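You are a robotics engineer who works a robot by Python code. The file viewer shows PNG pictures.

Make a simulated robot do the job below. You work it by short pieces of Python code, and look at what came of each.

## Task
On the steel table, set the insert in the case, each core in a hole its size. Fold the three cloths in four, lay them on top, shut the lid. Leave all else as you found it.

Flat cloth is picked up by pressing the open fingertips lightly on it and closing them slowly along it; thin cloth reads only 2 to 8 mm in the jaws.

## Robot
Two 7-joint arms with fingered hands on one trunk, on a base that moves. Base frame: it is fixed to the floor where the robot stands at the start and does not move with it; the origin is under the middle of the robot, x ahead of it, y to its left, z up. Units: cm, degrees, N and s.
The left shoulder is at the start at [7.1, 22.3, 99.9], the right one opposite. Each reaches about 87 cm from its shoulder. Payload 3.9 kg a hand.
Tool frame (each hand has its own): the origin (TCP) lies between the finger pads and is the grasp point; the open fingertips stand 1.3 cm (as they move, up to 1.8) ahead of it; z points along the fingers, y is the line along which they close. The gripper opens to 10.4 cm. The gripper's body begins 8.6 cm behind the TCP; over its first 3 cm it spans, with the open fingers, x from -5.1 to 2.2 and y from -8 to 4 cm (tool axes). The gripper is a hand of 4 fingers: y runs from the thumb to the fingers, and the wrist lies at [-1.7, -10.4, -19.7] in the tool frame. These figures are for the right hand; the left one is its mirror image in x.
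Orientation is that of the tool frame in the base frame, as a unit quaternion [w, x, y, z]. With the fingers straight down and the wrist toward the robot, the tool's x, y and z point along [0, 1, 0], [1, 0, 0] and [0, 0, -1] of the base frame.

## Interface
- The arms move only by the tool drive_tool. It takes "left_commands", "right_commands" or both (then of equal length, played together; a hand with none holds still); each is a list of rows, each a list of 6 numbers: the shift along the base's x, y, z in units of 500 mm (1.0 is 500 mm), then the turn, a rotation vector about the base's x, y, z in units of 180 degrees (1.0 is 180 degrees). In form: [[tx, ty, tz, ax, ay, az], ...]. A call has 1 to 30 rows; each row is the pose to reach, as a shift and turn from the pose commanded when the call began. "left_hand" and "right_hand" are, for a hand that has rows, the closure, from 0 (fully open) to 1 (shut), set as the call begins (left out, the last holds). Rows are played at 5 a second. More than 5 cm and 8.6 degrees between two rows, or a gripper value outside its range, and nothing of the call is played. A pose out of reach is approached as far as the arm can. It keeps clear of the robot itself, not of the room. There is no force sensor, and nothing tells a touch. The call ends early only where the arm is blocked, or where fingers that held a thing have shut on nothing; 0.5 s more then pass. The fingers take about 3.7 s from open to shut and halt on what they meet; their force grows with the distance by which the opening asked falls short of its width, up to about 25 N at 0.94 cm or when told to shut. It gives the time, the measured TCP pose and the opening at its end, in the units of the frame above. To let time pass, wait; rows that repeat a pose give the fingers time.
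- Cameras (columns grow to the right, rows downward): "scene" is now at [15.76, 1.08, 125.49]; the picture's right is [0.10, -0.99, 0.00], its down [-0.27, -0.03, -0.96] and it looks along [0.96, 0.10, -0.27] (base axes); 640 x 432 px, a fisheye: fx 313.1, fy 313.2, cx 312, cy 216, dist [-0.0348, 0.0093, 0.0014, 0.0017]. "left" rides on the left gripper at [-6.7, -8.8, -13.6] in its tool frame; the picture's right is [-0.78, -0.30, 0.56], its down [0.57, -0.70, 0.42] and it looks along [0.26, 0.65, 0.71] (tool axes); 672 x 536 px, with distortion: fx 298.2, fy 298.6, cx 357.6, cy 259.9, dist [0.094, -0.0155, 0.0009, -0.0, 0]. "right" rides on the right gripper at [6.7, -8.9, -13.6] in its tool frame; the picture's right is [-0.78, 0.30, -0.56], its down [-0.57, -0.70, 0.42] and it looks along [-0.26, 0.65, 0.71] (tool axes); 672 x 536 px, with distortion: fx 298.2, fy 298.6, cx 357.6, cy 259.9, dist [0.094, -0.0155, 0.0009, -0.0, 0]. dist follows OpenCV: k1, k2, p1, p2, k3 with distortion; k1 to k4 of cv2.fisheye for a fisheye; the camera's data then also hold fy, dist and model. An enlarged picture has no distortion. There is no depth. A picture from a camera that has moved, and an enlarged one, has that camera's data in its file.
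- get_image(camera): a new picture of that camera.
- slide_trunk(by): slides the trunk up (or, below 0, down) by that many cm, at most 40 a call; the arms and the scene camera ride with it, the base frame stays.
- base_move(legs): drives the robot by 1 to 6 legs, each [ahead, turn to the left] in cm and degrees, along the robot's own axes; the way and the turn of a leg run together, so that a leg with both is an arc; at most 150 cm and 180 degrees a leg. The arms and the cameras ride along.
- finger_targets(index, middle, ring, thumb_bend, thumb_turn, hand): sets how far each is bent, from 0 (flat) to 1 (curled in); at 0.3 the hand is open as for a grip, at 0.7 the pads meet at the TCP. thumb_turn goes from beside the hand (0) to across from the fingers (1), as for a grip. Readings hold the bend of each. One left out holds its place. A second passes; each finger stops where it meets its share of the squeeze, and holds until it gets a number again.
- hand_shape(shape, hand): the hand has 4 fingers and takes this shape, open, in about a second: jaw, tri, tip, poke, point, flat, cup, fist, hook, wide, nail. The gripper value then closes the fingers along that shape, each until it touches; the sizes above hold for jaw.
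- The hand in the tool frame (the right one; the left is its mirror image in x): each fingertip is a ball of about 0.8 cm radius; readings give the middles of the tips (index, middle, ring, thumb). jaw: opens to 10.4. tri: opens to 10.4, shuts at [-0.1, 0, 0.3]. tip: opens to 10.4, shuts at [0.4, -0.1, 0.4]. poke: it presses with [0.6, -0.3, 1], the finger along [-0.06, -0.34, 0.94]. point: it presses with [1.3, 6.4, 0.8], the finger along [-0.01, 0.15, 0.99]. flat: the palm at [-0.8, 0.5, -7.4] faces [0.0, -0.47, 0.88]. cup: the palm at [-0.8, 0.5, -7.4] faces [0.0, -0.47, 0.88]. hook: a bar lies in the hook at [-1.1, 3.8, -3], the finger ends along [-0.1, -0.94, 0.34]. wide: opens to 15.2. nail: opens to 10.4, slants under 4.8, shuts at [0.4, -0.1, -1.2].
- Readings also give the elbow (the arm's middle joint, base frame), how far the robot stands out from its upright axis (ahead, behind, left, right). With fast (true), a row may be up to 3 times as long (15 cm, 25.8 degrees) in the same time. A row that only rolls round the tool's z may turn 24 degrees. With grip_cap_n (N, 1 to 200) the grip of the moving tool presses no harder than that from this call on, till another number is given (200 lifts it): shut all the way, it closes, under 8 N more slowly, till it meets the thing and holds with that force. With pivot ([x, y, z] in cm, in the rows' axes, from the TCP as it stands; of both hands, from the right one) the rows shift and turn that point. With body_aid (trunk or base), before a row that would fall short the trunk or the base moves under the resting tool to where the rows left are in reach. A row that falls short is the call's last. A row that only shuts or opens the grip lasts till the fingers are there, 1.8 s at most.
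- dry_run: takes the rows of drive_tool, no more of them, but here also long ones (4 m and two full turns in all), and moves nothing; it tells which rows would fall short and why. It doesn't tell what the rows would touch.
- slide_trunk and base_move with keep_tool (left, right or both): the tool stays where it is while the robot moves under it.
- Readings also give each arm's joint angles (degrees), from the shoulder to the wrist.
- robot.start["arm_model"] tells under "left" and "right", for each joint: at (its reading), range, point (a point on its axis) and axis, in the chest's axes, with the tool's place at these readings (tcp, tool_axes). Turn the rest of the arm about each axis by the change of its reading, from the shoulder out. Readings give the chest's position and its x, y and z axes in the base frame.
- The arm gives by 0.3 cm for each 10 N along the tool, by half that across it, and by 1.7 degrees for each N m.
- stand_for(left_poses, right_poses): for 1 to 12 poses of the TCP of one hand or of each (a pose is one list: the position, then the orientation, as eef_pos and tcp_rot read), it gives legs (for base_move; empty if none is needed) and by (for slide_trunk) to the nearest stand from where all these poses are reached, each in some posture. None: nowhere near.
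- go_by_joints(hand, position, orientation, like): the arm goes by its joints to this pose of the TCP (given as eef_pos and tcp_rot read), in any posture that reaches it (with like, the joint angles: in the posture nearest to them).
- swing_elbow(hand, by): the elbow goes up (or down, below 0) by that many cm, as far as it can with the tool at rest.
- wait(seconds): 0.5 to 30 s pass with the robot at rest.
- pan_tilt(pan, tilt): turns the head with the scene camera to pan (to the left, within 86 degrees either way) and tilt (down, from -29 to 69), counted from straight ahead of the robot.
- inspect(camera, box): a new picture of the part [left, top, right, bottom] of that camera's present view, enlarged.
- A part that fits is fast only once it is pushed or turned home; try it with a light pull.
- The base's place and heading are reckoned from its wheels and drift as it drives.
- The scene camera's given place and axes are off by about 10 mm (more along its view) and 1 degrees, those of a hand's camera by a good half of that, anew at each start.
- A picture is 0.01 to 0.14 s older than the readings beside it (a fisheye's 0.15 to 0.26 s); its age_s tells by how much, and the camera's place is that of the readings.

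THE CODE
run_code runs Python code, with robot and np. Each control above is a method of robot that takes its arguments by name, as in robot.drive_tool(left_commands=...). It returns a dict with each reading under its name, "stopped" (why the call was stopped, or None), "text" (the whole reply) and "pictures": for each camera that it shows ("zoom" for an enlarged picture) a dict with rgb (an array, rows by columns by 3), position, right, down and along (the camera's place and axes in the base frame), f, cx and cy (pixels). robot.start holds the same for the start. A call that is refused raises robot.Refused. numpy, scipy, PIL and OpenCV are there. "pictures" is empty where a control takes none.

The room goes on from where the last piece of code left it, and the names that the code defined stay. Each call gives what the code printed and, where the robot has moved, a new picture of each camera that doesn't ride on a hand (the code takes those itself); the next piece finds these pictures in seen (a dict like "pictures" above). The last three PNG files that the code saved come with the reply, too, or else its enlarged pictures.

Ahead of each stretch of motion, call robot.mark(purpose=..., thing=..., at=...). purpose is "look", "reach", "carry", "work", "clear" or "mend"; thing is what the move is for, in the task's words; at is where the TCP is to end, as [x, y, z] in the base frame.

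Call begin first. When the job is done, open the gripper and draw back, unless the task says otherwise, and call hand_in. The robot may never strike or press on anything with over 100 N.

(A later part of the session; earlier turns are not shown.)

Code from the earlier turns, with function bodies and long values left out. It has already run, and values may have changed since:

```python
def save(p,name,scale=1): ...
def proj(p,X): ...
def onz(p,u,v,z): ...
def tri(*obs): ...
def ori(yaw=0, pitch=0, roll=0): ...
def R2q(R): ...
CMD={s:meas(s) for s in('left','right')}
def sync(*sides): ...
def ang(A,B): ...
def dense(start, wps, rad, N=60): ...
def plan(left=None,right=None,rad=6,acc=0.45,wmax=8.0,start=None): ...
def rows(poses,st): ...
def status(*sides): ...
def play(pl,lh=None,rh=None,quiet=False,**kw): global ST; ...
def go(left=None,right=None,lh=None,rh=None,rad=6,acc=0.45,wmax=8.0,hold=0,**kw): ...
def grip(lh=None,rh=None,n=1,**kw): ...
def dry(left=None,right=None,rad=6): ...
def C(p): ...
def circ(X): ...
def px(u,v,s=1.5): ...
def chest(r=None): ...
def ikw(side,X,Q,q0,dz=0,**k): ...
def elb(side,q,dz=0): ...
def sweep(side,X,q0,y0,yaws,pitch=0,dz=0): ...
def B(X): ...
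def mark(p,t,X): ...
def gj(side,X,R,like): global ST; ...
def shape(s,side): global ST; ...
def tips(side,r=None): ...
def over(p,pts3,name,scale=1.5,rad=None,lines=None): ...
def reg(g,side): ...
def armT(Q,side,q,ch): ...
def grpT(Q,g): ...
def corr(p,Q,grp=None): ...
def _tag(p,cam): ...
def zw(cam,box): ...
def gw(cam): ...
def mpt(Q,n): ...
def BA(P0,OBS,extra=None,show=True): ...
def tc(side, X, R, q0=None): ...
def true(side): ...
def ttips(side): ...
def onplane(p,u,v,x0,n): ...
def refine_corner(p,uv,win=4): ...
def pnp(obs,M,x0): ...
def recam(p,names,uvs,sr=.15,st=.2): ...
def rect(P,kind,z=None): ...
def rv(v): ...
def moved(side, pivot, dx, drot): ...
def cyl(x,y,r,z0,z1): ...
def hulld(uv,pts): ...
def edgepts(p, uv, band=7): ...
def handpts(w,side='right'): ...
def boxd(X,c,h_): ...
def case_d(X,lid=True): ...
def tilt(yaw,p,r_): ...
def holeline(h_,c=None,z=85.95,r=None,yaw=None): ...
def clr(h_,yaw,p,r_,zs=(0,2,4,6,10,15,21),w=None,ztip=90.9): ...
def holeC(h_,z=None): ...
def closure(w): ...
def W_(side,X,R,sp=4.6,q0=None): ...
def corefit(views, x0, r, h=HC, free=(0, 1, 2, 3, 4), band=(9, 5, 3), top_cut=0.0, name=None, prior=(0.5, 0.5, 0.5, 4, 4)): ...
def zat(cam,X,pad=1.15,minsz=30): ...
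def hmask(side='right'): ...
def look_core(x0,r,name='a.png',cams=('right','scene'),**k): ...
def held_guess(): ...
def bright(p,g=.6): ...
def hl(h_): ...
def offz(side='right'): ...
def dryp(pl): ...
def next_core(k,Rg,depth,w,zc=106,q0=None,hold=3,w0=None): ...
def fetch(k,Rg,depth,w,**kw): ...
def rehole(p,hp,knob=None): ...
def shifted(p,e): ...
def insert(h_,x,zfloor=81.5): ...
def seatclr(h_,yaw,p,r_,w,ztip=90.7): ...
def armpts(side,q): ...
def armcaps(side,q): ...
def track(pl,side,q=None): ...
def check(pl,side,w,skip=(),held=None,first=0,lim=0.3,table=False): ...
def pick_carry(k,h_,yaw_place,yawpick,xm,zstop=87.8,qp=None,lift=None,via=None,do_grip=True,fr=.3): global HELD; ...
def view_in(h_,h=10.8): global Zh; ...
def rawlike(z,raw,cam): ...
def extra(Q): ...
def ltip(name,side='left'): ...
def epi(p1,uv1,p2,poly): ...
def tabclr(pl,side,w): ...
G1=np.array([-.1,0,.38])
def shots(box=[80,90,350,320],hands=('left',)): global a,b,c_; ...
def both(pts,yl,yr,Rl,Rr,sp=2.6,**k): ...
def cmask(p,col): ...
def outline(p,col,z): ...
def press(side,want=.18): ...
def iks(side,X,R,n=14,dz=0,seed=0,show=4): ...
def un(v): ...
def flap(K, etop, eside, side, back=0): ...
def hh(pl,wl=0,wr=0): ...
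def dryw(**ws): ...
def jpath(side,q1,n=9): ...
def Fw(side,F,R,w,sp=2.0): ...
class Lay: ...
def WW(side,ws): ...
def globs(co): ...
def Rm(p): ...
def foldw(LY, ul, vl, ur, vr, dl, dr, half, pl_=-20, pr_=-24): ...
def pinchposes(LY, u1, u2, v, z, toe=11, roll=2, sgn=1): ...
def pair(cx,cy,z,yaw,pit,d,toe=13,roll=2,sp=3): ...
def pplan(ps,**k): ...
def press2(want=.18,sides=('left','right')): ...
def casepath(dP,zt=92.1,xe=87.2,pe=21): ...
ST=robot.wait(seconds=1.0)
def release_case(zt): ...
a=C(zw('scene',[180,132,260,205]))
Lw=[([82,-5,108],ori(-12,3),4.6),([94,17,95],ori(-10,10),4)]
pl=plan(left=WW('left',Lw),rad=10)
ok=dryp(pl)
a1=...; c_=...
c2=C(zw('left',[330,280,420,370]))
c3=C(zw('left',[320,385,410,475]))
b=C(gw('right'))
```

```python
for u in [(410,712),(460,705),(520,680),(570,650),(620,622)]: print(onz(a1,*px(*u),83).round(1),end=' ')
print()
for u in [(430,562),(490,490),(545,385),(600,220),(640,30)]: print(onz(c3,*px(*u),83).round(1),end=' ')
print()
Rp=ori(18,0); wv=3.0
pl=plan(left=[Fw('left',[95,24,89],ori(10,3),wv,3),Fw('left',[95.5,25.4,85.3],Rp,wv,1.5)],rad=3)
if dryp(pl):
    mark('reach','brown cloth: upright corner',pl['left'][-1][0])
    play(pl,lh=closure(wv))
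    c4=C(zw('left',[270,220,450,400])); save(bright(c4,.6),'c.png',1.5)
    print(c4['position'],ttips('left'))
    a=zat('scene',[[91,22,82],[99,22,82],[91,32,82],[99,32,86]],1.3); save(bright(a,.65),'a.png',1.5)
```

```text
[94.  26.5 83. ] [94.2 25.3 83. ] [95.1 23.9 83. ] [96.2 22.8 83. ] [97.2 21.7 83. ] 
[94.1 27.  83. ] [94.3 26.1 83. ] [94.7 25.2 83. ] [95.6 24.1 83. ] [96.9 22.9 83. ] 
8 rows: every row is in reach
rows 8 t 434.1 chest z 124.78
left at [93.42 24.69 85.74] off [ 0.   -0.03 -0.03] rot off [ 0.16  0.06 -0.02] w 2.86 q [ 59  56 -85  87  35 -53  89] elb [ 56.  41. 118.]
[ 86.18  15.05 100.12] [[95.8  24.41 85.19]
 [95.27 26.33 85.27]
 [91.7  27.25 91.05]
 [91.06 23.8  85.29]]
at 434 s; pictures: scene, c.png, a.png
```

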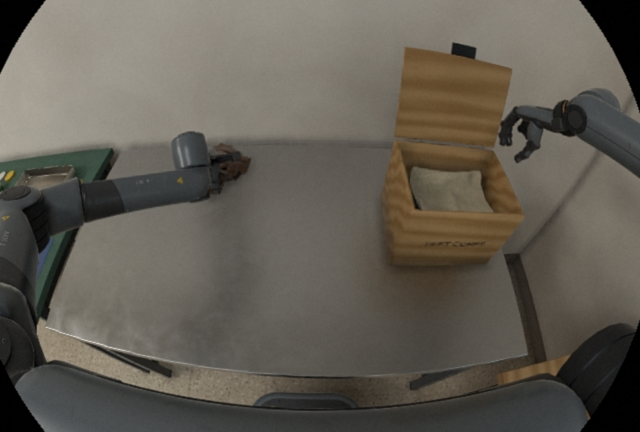

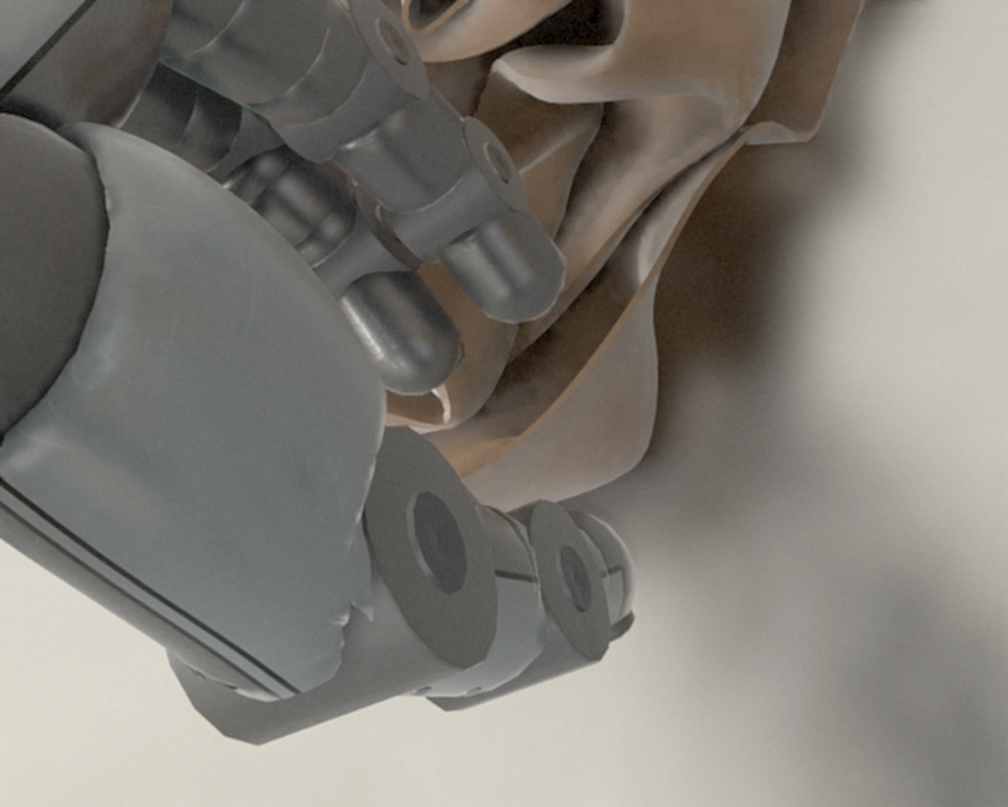

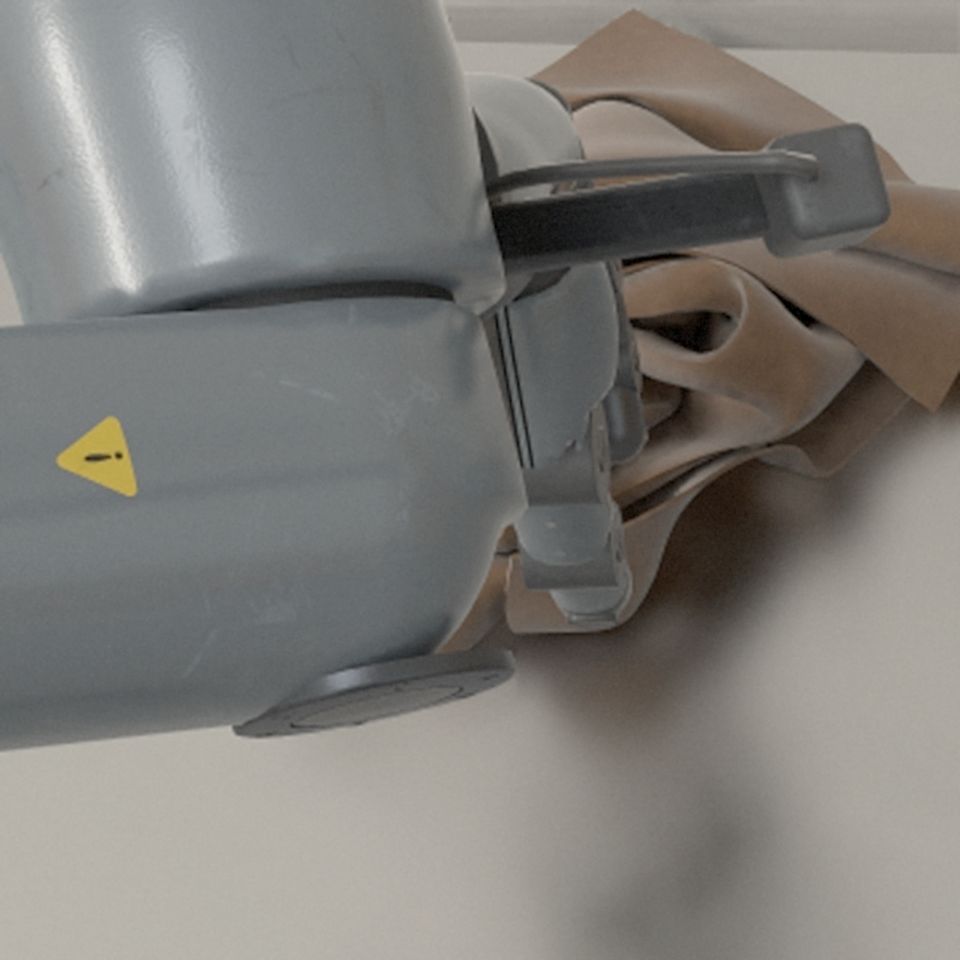

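```python
for u in [(465,478),(520,435),(580,370),(640,285),(690,200)]: print([onz(c4,*px(*u),z).round(1).tolist() for z in (82.5,83,83.5)])
for u in [(560,502),(640,465),(657,410),(655,290)]: print('bot',onz(c4,*px(*u),80.9).round(1))
T_=ttips('left')[[0,1,3]]
over({**c4,'rgb':bright(c4,.6) if isinstance(bright(c4,.6),np.ndarray) else c4['rgb']},np.r_[T_-[0,0,2.2],T_-[0,0,3.5]],'c.png',rad=.8)
```

```text
[[94.0, 27.3, 82.5], [93.8, 27.0, 83.0], [93.6, 26.6, 83.5]]
[[94.5, 26.2, 82.5], [94.3, 25.9, 83.0], [94.0, 25.6, 83.5]]
[[95.3, 25.0, 82.5], [95.0, 24.7, 83.0], [94.8, 24.4, 83.5]]
[[96.4, 23.8, 82.5], [96.1, 23.5, 83.0], [95.8, 23.3, 83.5]]
[[97.6, 22.7, 82.5], [97.3, 22.5, 83.0], [97.0, 22.3, 83.5]]
bot [93.9 26.5 80.9]
bot [94.1 24.9 80.9]
bot [95.  24.5 80.9]
bot [97.2 24.3 80.9]
at 434 s; pictures: c.png
```

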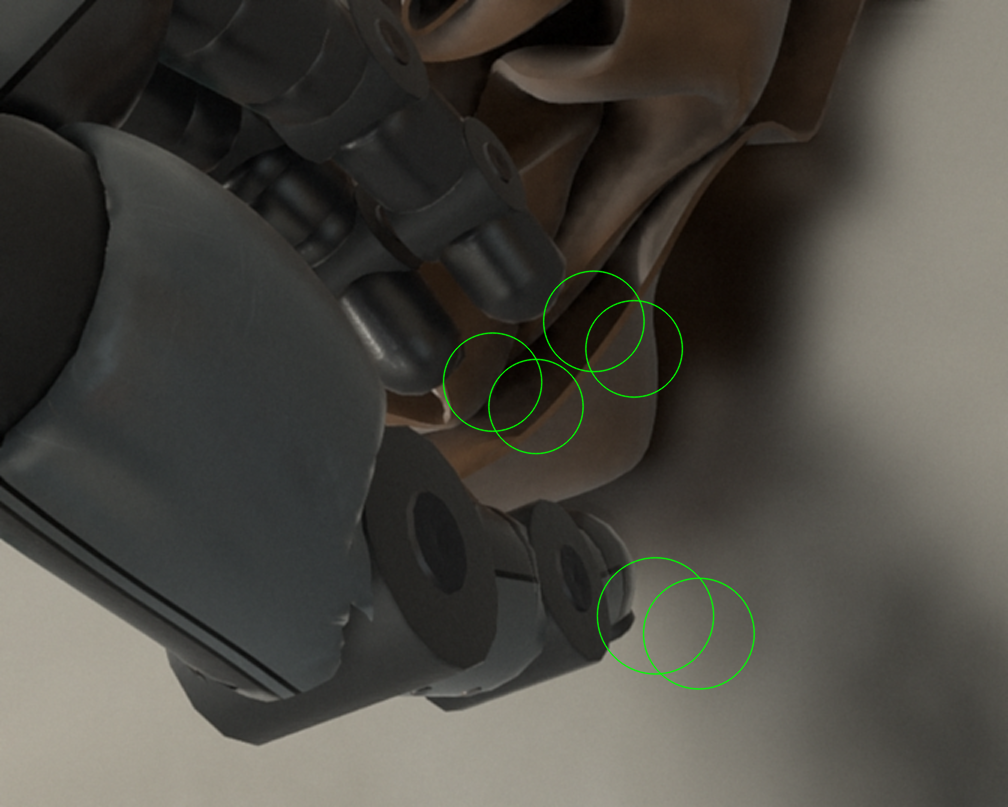

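```python
Rp=ori(32,0)
pl=plan(left=[Fw('left',[95.6,25.8,84.1],Rp,wv,1.0),Fw('left',[95.4,25.7,81.75],Rp,wv,.8)],rad=.5,wmax=6)
if dryp(pl):
    play(pl)
    c4=C(zw('left',[270,220,450,400])); save(bright(c4,.6),'c0.png',1.5)
    print(ttips('left'))
```

```text
8 rows: every row is in reach
rows 8 t 436.1 chest z 124.84
left at [93.56 24.51 82.22] off [ 0.01 -0.   -0.01] rot off [ 0.14 -0.07  0.03] w 2.86 q [ 57  48 -85  79  33 -60 101] elb [ 57.  38. 116.]
[[95.91 24.84 81.68]
 [94.93 26.57 81.76]
 [91.24 26.6  87.53]
 [91.46 23.09 81.77]]
at 436 s; pictures: scene, c0.png
```

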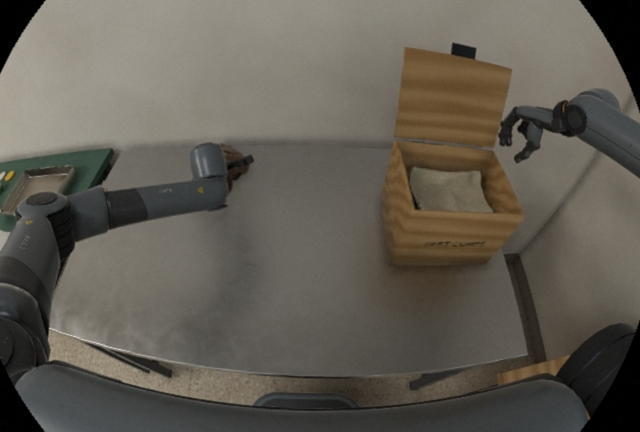

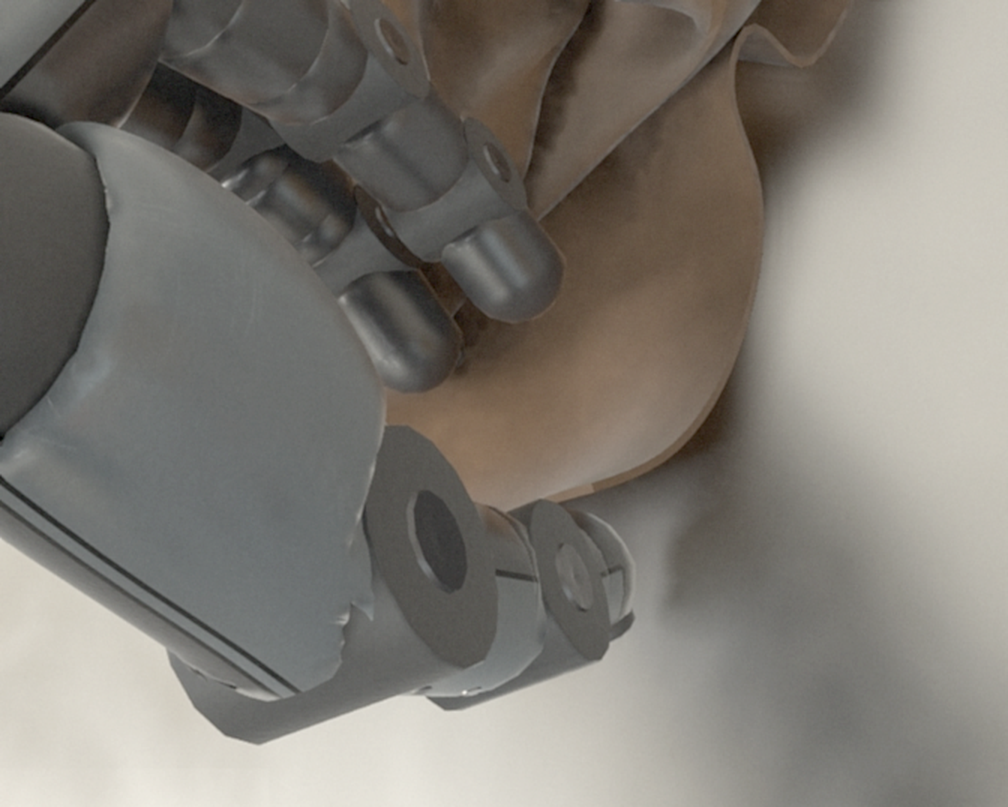

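```python
c4=C(zw('left',[270,220,450,400])); save(bright(c4,.6),'c0.png',1.5)
for u in [(555,498),(650,468),(720,395),(762,250),(737,70)]: print([onz(c4,*px(*u),z).round(1).tolist() for z in (80.6,81.3,82,82.7)])
a=C(zw('scene',[180,140,260,210])); save(bright(a,.65),'a.png',1.5)
c5=C(zw('left',[230,300,450,536])); save(bright(c5,.6),'c.png',1.5)
```

```text
[[92.8, 24.3, 80.6], [92.6, 23.8, 81.3], [92.5, 23.4, 82.0], [92.3, 22.9, 82.7]]
[[93.2, 22.8, 80.6], [93.1, 22.4, 81.3], [92.9, 22.0, 82.0], [92.7, 21.6, 82.7]]
[[94.3, 21.9, 80.6], [94.0, 21.5, 81.3], [93.8, 21.1, 82.0], [93.5, 20.8, 82.7]]
[[96.4, 21.5, 80.6], [96.0, 21.1, 81.3], [95.7, 20.8, 82.0], [95.4, 20.4, 82.7]]
[[99.4, 22.1, 80.6], [98.9, 21.8, 81.3], [98.5, 21.4, 82.0], [98.0, 21.0, 82.7]]
at 436 s; pictures: c0.png, a.png, c.png
```

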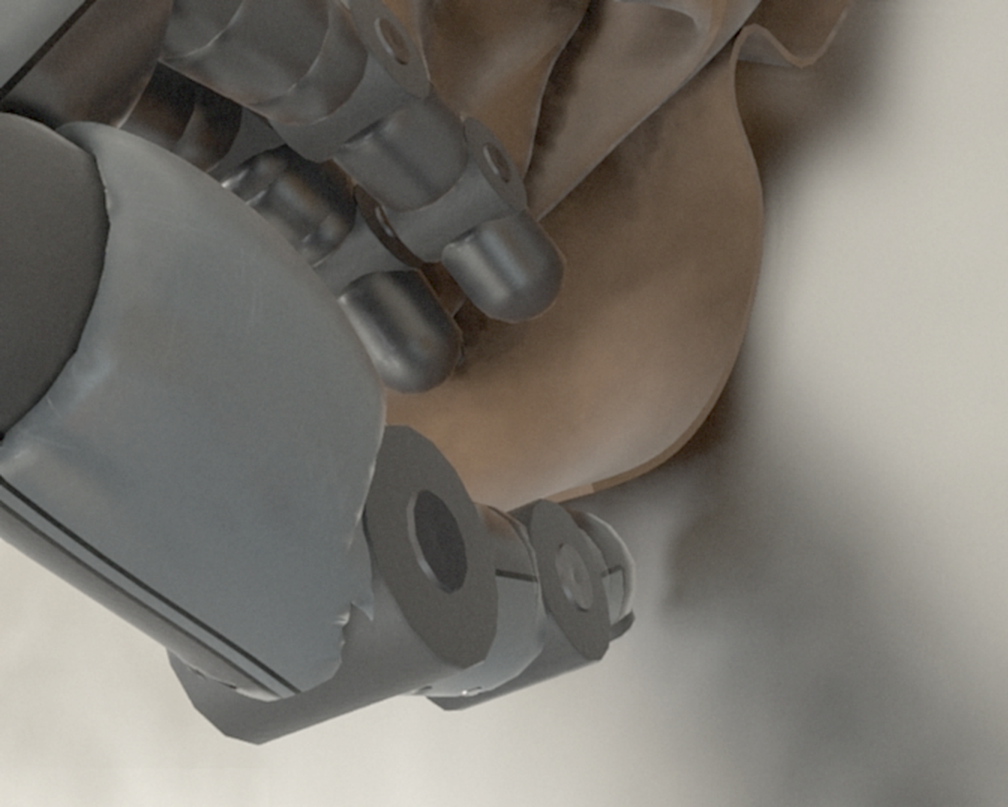

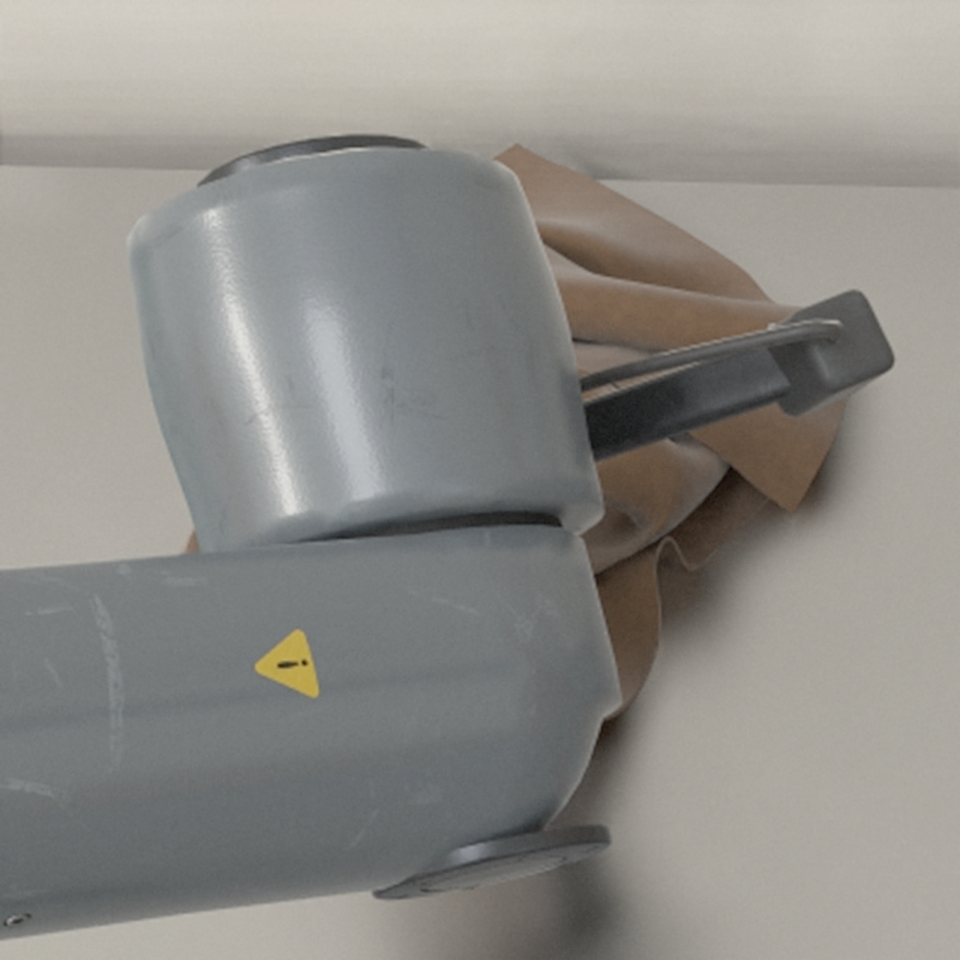

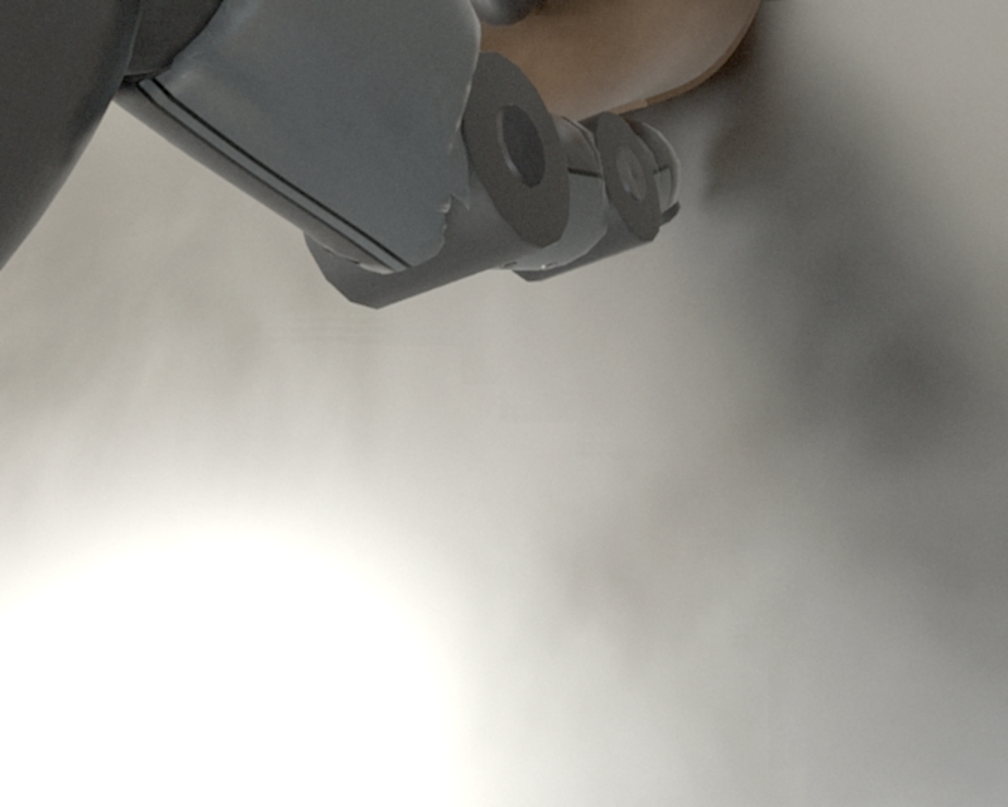

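```python
x0,Rx=CMD['left']; y_=Rx[:,1]
play({'left':[(x0-.4*y_+[0,0,-.15],Rx),(x0-.6*y_+[0,0,-.5],Rx),(x0-.6*y_+[0,0,-.8],Rx)]}); print(offz('left'),ttips('left')[[0,1,3]])
c4=C(zw('left',[270,220,450,400])); save(bright(c4,.6),'c0.png',1.5)
mark('work','brown cloth: pinch the corner',x0)
grip(lh=1,n=3); print(ST['left_fingertips'])
c5=C(zw('left',[270,220,450,400])); save(bright(c5,.6),'c.png',1.5)
```

```text
rows 3 t 437.1 chest z 124.83
left at [93.07 24.28 81.66] off [0.02 0.08 0.23] rot off [ 0.13 -0.24  0.16] w 2.86 q [ 56  48 -85  79  32 -60 102] elb [ 57.  38. 115.]
0.2326693640105617 [[95.42 24.61 81.12]
 [94.43 26.34 81.2 ]
 [90.97 22.85 81.2 ]]
rows 3 t 439.6 chest z 124.82
left at [93.11 24.15 81.65] off [ 0.06 -0.05  0.22] rot off [ 0.13 -0.24  0.16] w 0.0 q [ 56  48 -85  79  32 -60 102] elb [ 57.  38. 115.]
[[-0.69, 0.42, 0.36], [1.06, -0.03, 0.29], [2.97, -0.69, -6.25], [0.13, -0.76, 0.34]]
at 440 s; pictures: scene, c0.png, c.png
```

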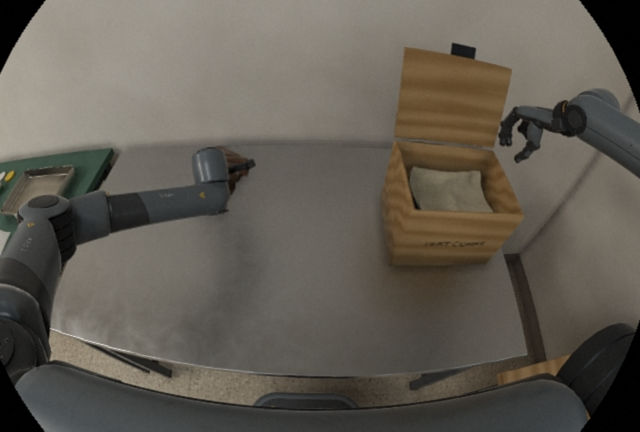

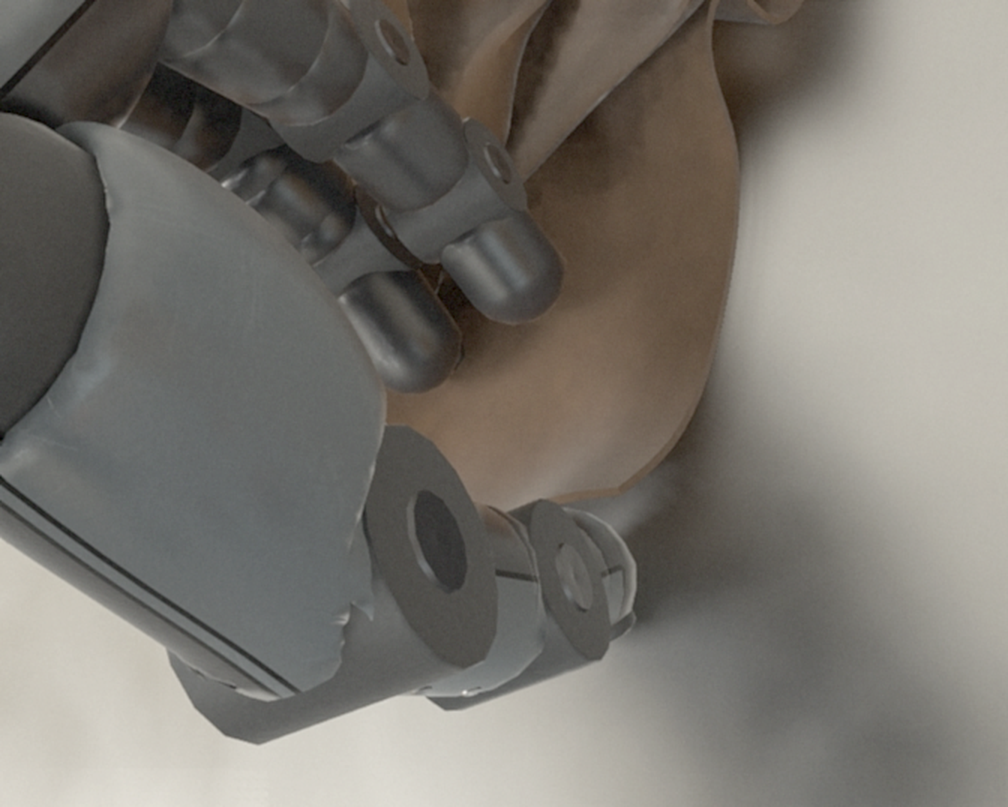

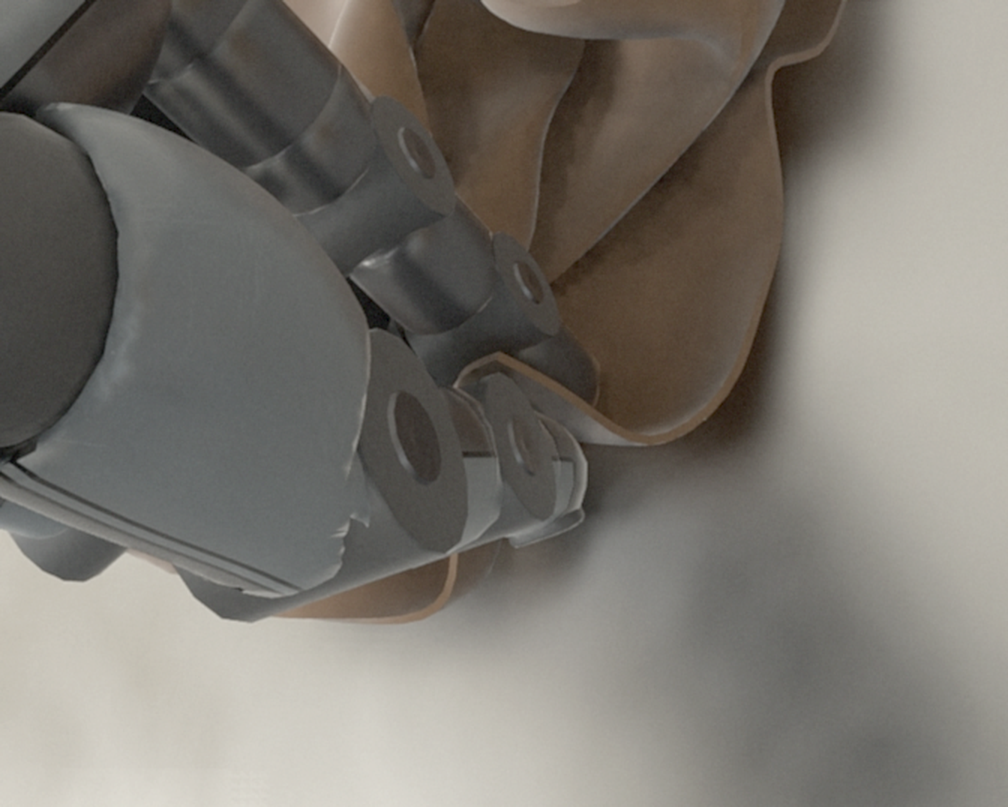

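```python
Lw=[([86,23,85],ori(25),2.5),([80,22,100],ori(0,0,8),4),([79,22,116],ori(-38,0,25),4),([80,22,128],ori(-70,0,40),3)]
Rw=[([81,-39,112],ori(10,3),3),([77,-22,116],ori(12,0,15),4),([76,-8,113],ori(12,0,42),4),([76,2,106.5],ori(12,0,62),3)]
pl=plan(left=WW('left',Lw),right=WW('right',Rw),rad=7); ok=dryp(pl); check(pl,'right',3.5,lim=2)
for s in('left','right'): print([q.round().astype(int).tolist() for q in track(pl,s)[::5]+track(pl,s)[-1:]])
if ok and hh(pl,0,4)>3:
    mark('work','brown cloth: hang it from the corner',Lw[-1][0])
    play(pl,rh=closure(3.4)); ST=robot.wait(seconds=2.0)
    a=C(zw('scene',[110,30,330,270])); save(bright(a,.65),'a.png',1.5)
    b=C(gw('right')); save(bright(b,.7),'b.png',1.5)
    c_=C(gw('left')); save(bright(c_,.7),'c.png',1.5)
```

```text
20 rows: every row is in reach
least clearance (8.38, 19, 'case', 132, 119)
[[51, 48, -78, 82, 28, -63, 98], [35, 61, -56, 114, 24, -74, 79], [38, 77, -41, 135, 44, -76, 47], [40, 86, -18, 136, 71, -69, 4], [42, 90, -9, 131, 90, -63, -24]]
[[84, 110, -91, 116, 96, -39, 14], [9, 96, -1, 125, 87, -57, 32], [26, 80, -13, 134, 84, -62, 53], [20, 51, -21, 133, 65, -57, 62], [14, 34, -26, 127, 57, -52, 59]]
hand-hand 22.0 at row 15
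rows 20 t 444.1 chest z 124.81
left at [ 80.01  22.11 128.08] off [ 0.02 -0.    0.  ] rot off [-0.11 -0.1  -0.04] w 0.0 q [ 88 106 -61 133  98 -48 -25] elb [ 38.  49. 136.]
right at [ 75.6    2.08 106.02] off [ 0.06 -0.04  0.01] rot off [-0.3  -0.23  0.27] w 3.49 q [ 52  71 -75 126  28  -8 115] elb [ 50. -46. 121.]
at 447 s; pictures: scene, a.png, b.png, c.png
```

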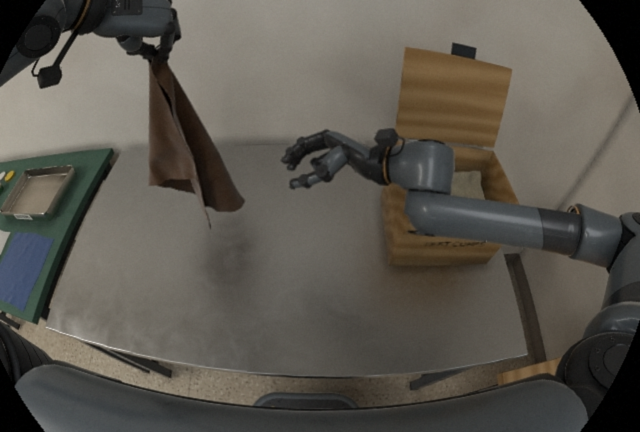

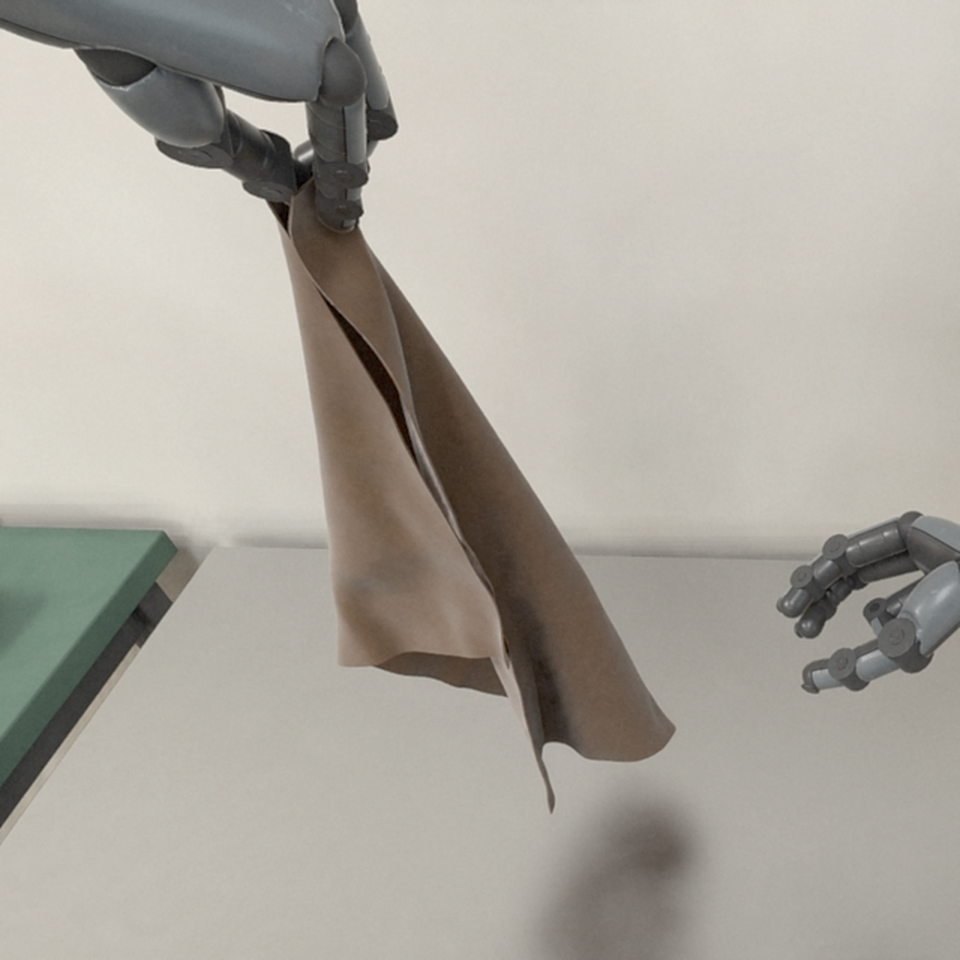

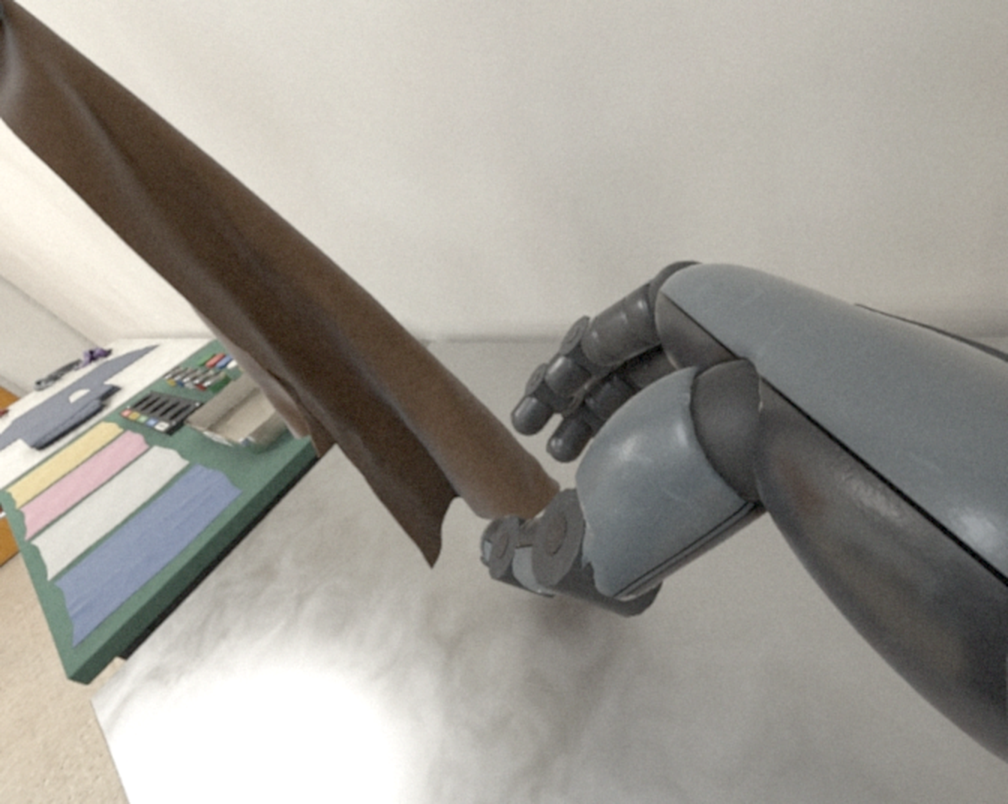

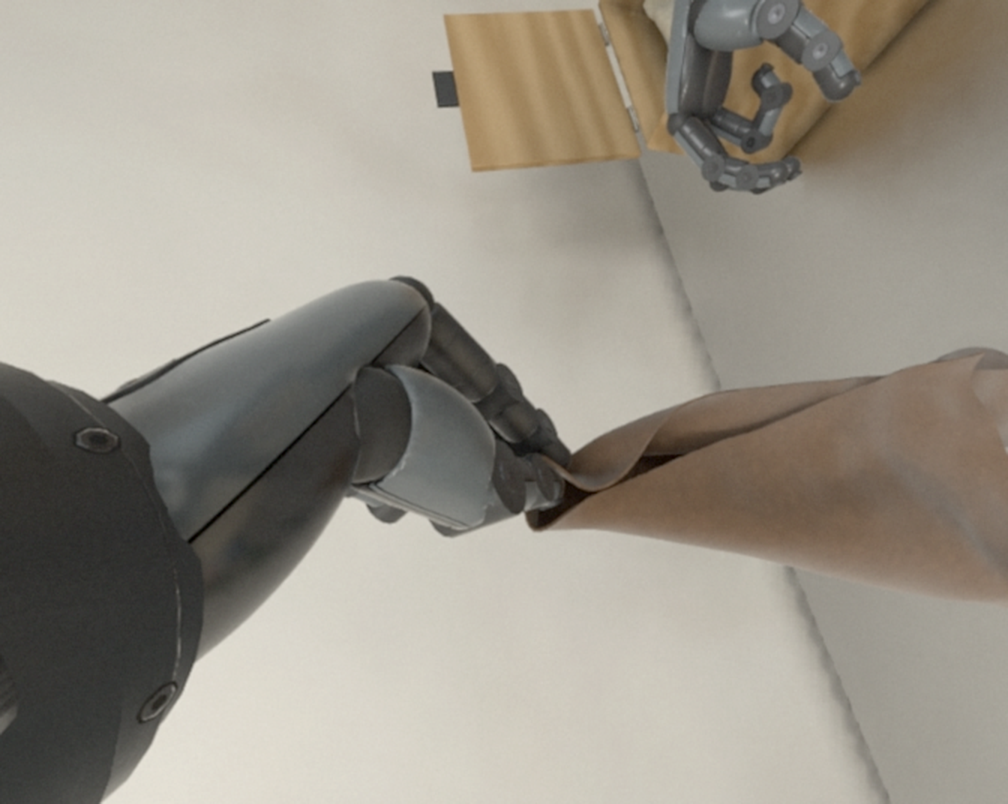

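```python
import inspect as _i
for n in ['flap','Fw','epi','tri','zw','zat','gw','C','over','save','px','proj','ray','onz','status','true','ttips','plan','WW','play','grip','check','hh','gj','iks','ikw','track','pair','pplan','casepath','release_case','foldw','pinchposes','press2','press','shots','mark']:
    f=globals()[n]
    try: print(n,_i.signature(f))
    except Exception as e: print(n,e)
status()
print(G1)
save(a,'a',1.5); save(b,'b',1.5); save(c_,'c',1.5)
```

```text
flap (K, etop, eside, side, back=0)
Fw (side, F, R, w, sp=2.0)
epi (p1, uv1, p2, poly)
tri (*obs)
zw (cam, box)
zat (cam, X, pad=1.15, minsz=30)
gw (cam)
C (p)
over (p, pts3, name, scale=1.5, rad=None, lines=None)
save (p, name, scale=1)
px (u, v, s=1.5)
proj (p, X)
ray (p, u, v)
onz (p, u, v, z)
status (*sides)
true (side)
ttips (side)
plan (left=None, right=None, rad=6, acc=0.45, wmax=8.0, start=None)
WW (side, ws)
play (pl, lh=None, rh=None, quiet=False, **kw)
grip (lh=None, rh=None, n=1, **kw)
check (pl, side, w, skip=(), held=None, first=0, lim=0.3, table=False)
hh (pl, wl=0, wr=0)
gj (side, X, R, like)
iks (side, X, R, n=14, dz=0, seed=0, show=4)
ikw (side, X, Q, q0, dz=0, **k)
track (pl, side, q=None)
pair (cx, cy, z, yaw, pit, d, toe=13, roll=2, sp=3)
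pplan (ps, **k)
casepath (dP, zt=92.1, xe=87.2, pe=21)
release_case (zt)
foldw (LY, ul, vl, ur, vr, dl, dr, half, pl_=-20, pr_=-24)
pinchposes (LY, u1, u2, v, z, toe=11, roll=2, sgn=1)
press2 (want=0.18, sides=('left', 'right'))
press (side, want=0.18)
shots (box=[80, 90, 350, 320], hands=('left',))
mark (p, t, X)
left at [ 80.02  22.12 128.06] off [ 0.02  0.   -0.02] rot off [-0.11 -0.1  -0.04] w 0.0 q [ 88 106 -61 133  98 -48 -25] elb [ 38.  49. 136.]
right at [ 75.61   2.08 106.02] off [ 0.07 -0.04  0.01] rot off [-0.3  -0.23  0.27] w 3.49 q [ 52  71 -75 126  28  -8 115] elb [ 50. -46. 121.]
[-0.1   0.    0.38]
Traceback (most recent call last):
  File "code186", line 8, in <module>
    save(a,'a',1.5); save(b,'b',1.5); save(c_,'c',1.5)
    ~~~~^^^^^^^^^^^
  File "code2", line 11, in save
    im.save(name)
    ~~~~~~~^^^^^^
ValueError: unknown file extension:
at 447 s; pictures: none, as the robot has not moved
```

```python
save(a,'a.png',1.5); save(b,'b.png',1.5); save(c_,'c.png',1.5)
for p in (a,b,c_): print(p.keys(), p['position'])
```

```text
dict_keys(['position', 'right', 'down', 'along', 'f', 'cx', 'cy', 'age_s', 'rgb', 'cam', 'stand', 'ch']) [ 38.31  -1.02 143.41]
dict_keys(['position', 'right', 'down', 'along', 'f', 'cx', 'cy', 'fy', 'dist', 'model', 'age_s', 'rgb', 'cam', 'stand', 'ch', 'q']) [ 69.37  -8.31 118.46]
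dict_keys(['position', 'right', 'down', 'along', 'f', 'cx', 'cy', 'fy', 'dist', 'model', 'age_s', 'rgb', 'cam', 'stand', 'ch', 'q']) [ 62.97  26.23 134.68]
at 447 s; pictures: a.png, b.png, c.png
```

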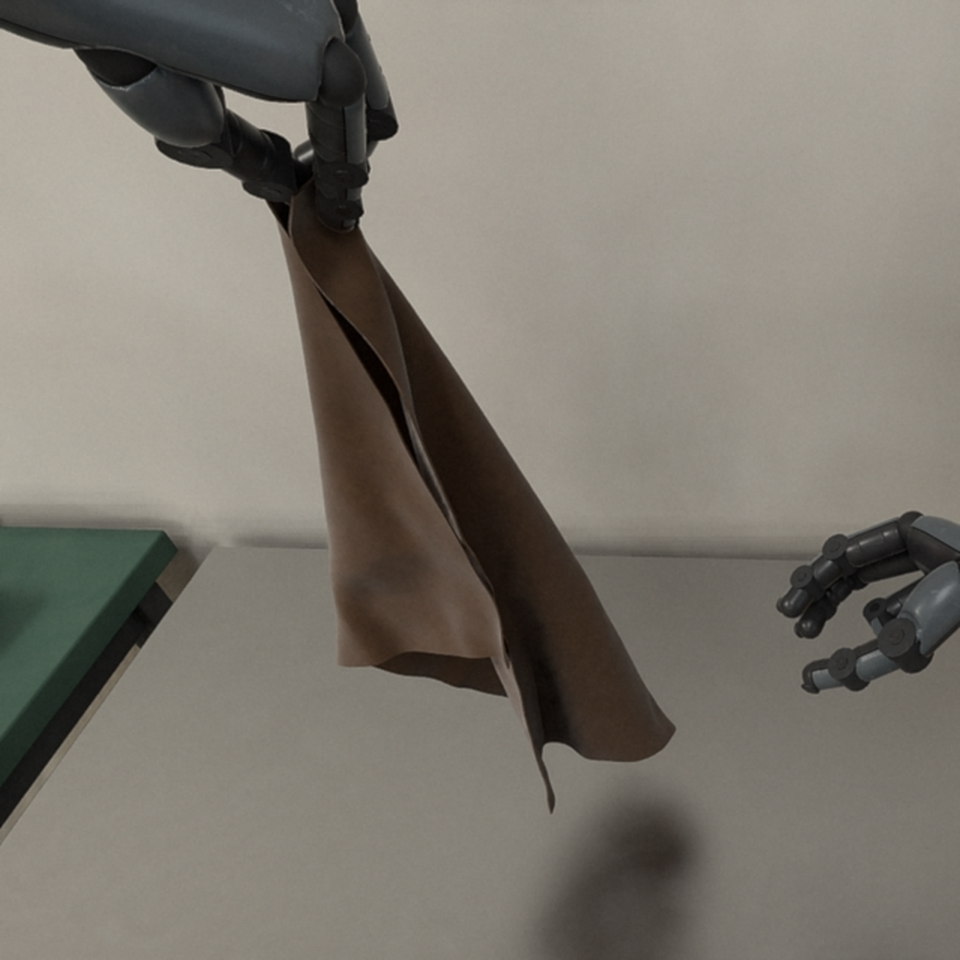

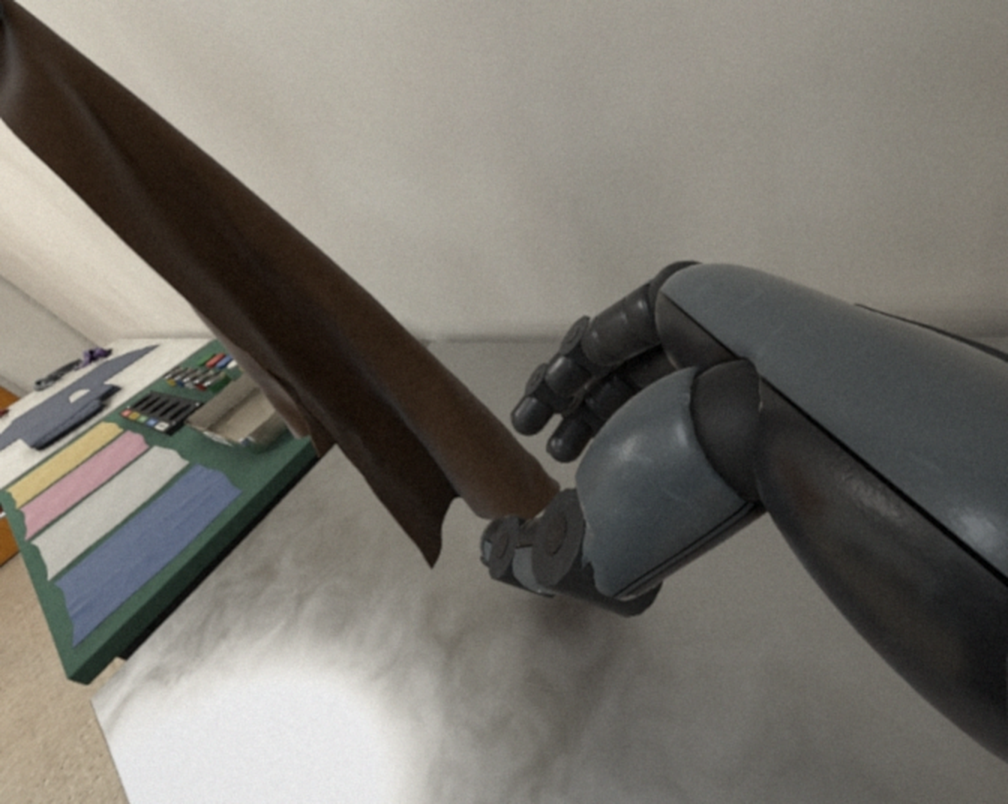

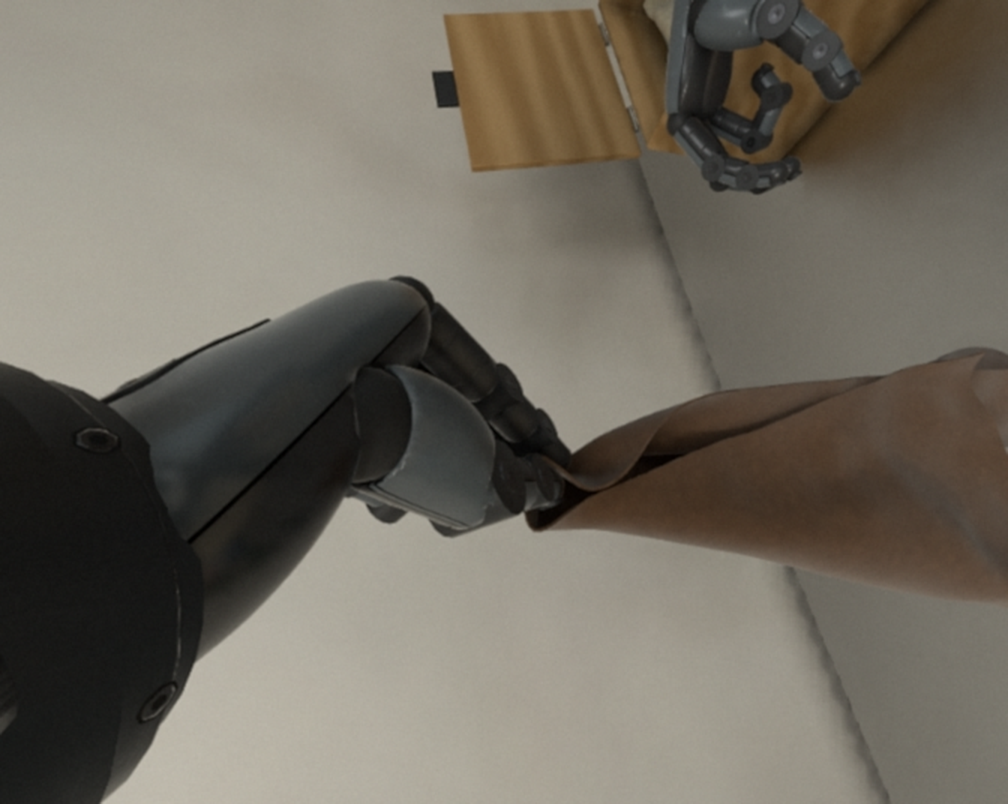

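```python
P0=true('left'); print(P0)
def T(*o):
    r=tri(*o); return r
r1=tri((a,*px(552,812)),(b,*px(433,568))) if False else None
try:
    print(tri((a,px(552,812)),(b,px(433,568))))
    print(tri((a,px(497,657)),(c_,px(980,355))))
except Exception as e: print('err',e)
a2=C(zw('scene',[180,140,290,250])); save(a2,'a.png',1.5)
b2=C(zw('right',[130,200,400,420])); save(bright(b2) if False else b2,'b.png',1.5)
c2=C(zw('left',[480,190,671,420])); save(c2,'c.png',1.5)
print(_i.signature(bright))
```

```text
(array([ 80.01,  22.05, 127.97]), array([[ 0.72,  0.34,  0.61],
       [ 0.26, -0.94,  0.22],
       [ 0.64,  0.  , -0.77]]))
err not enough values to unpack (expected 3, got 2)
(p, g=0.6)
at 449 s; pictures: a.png, b.png, c.png
```

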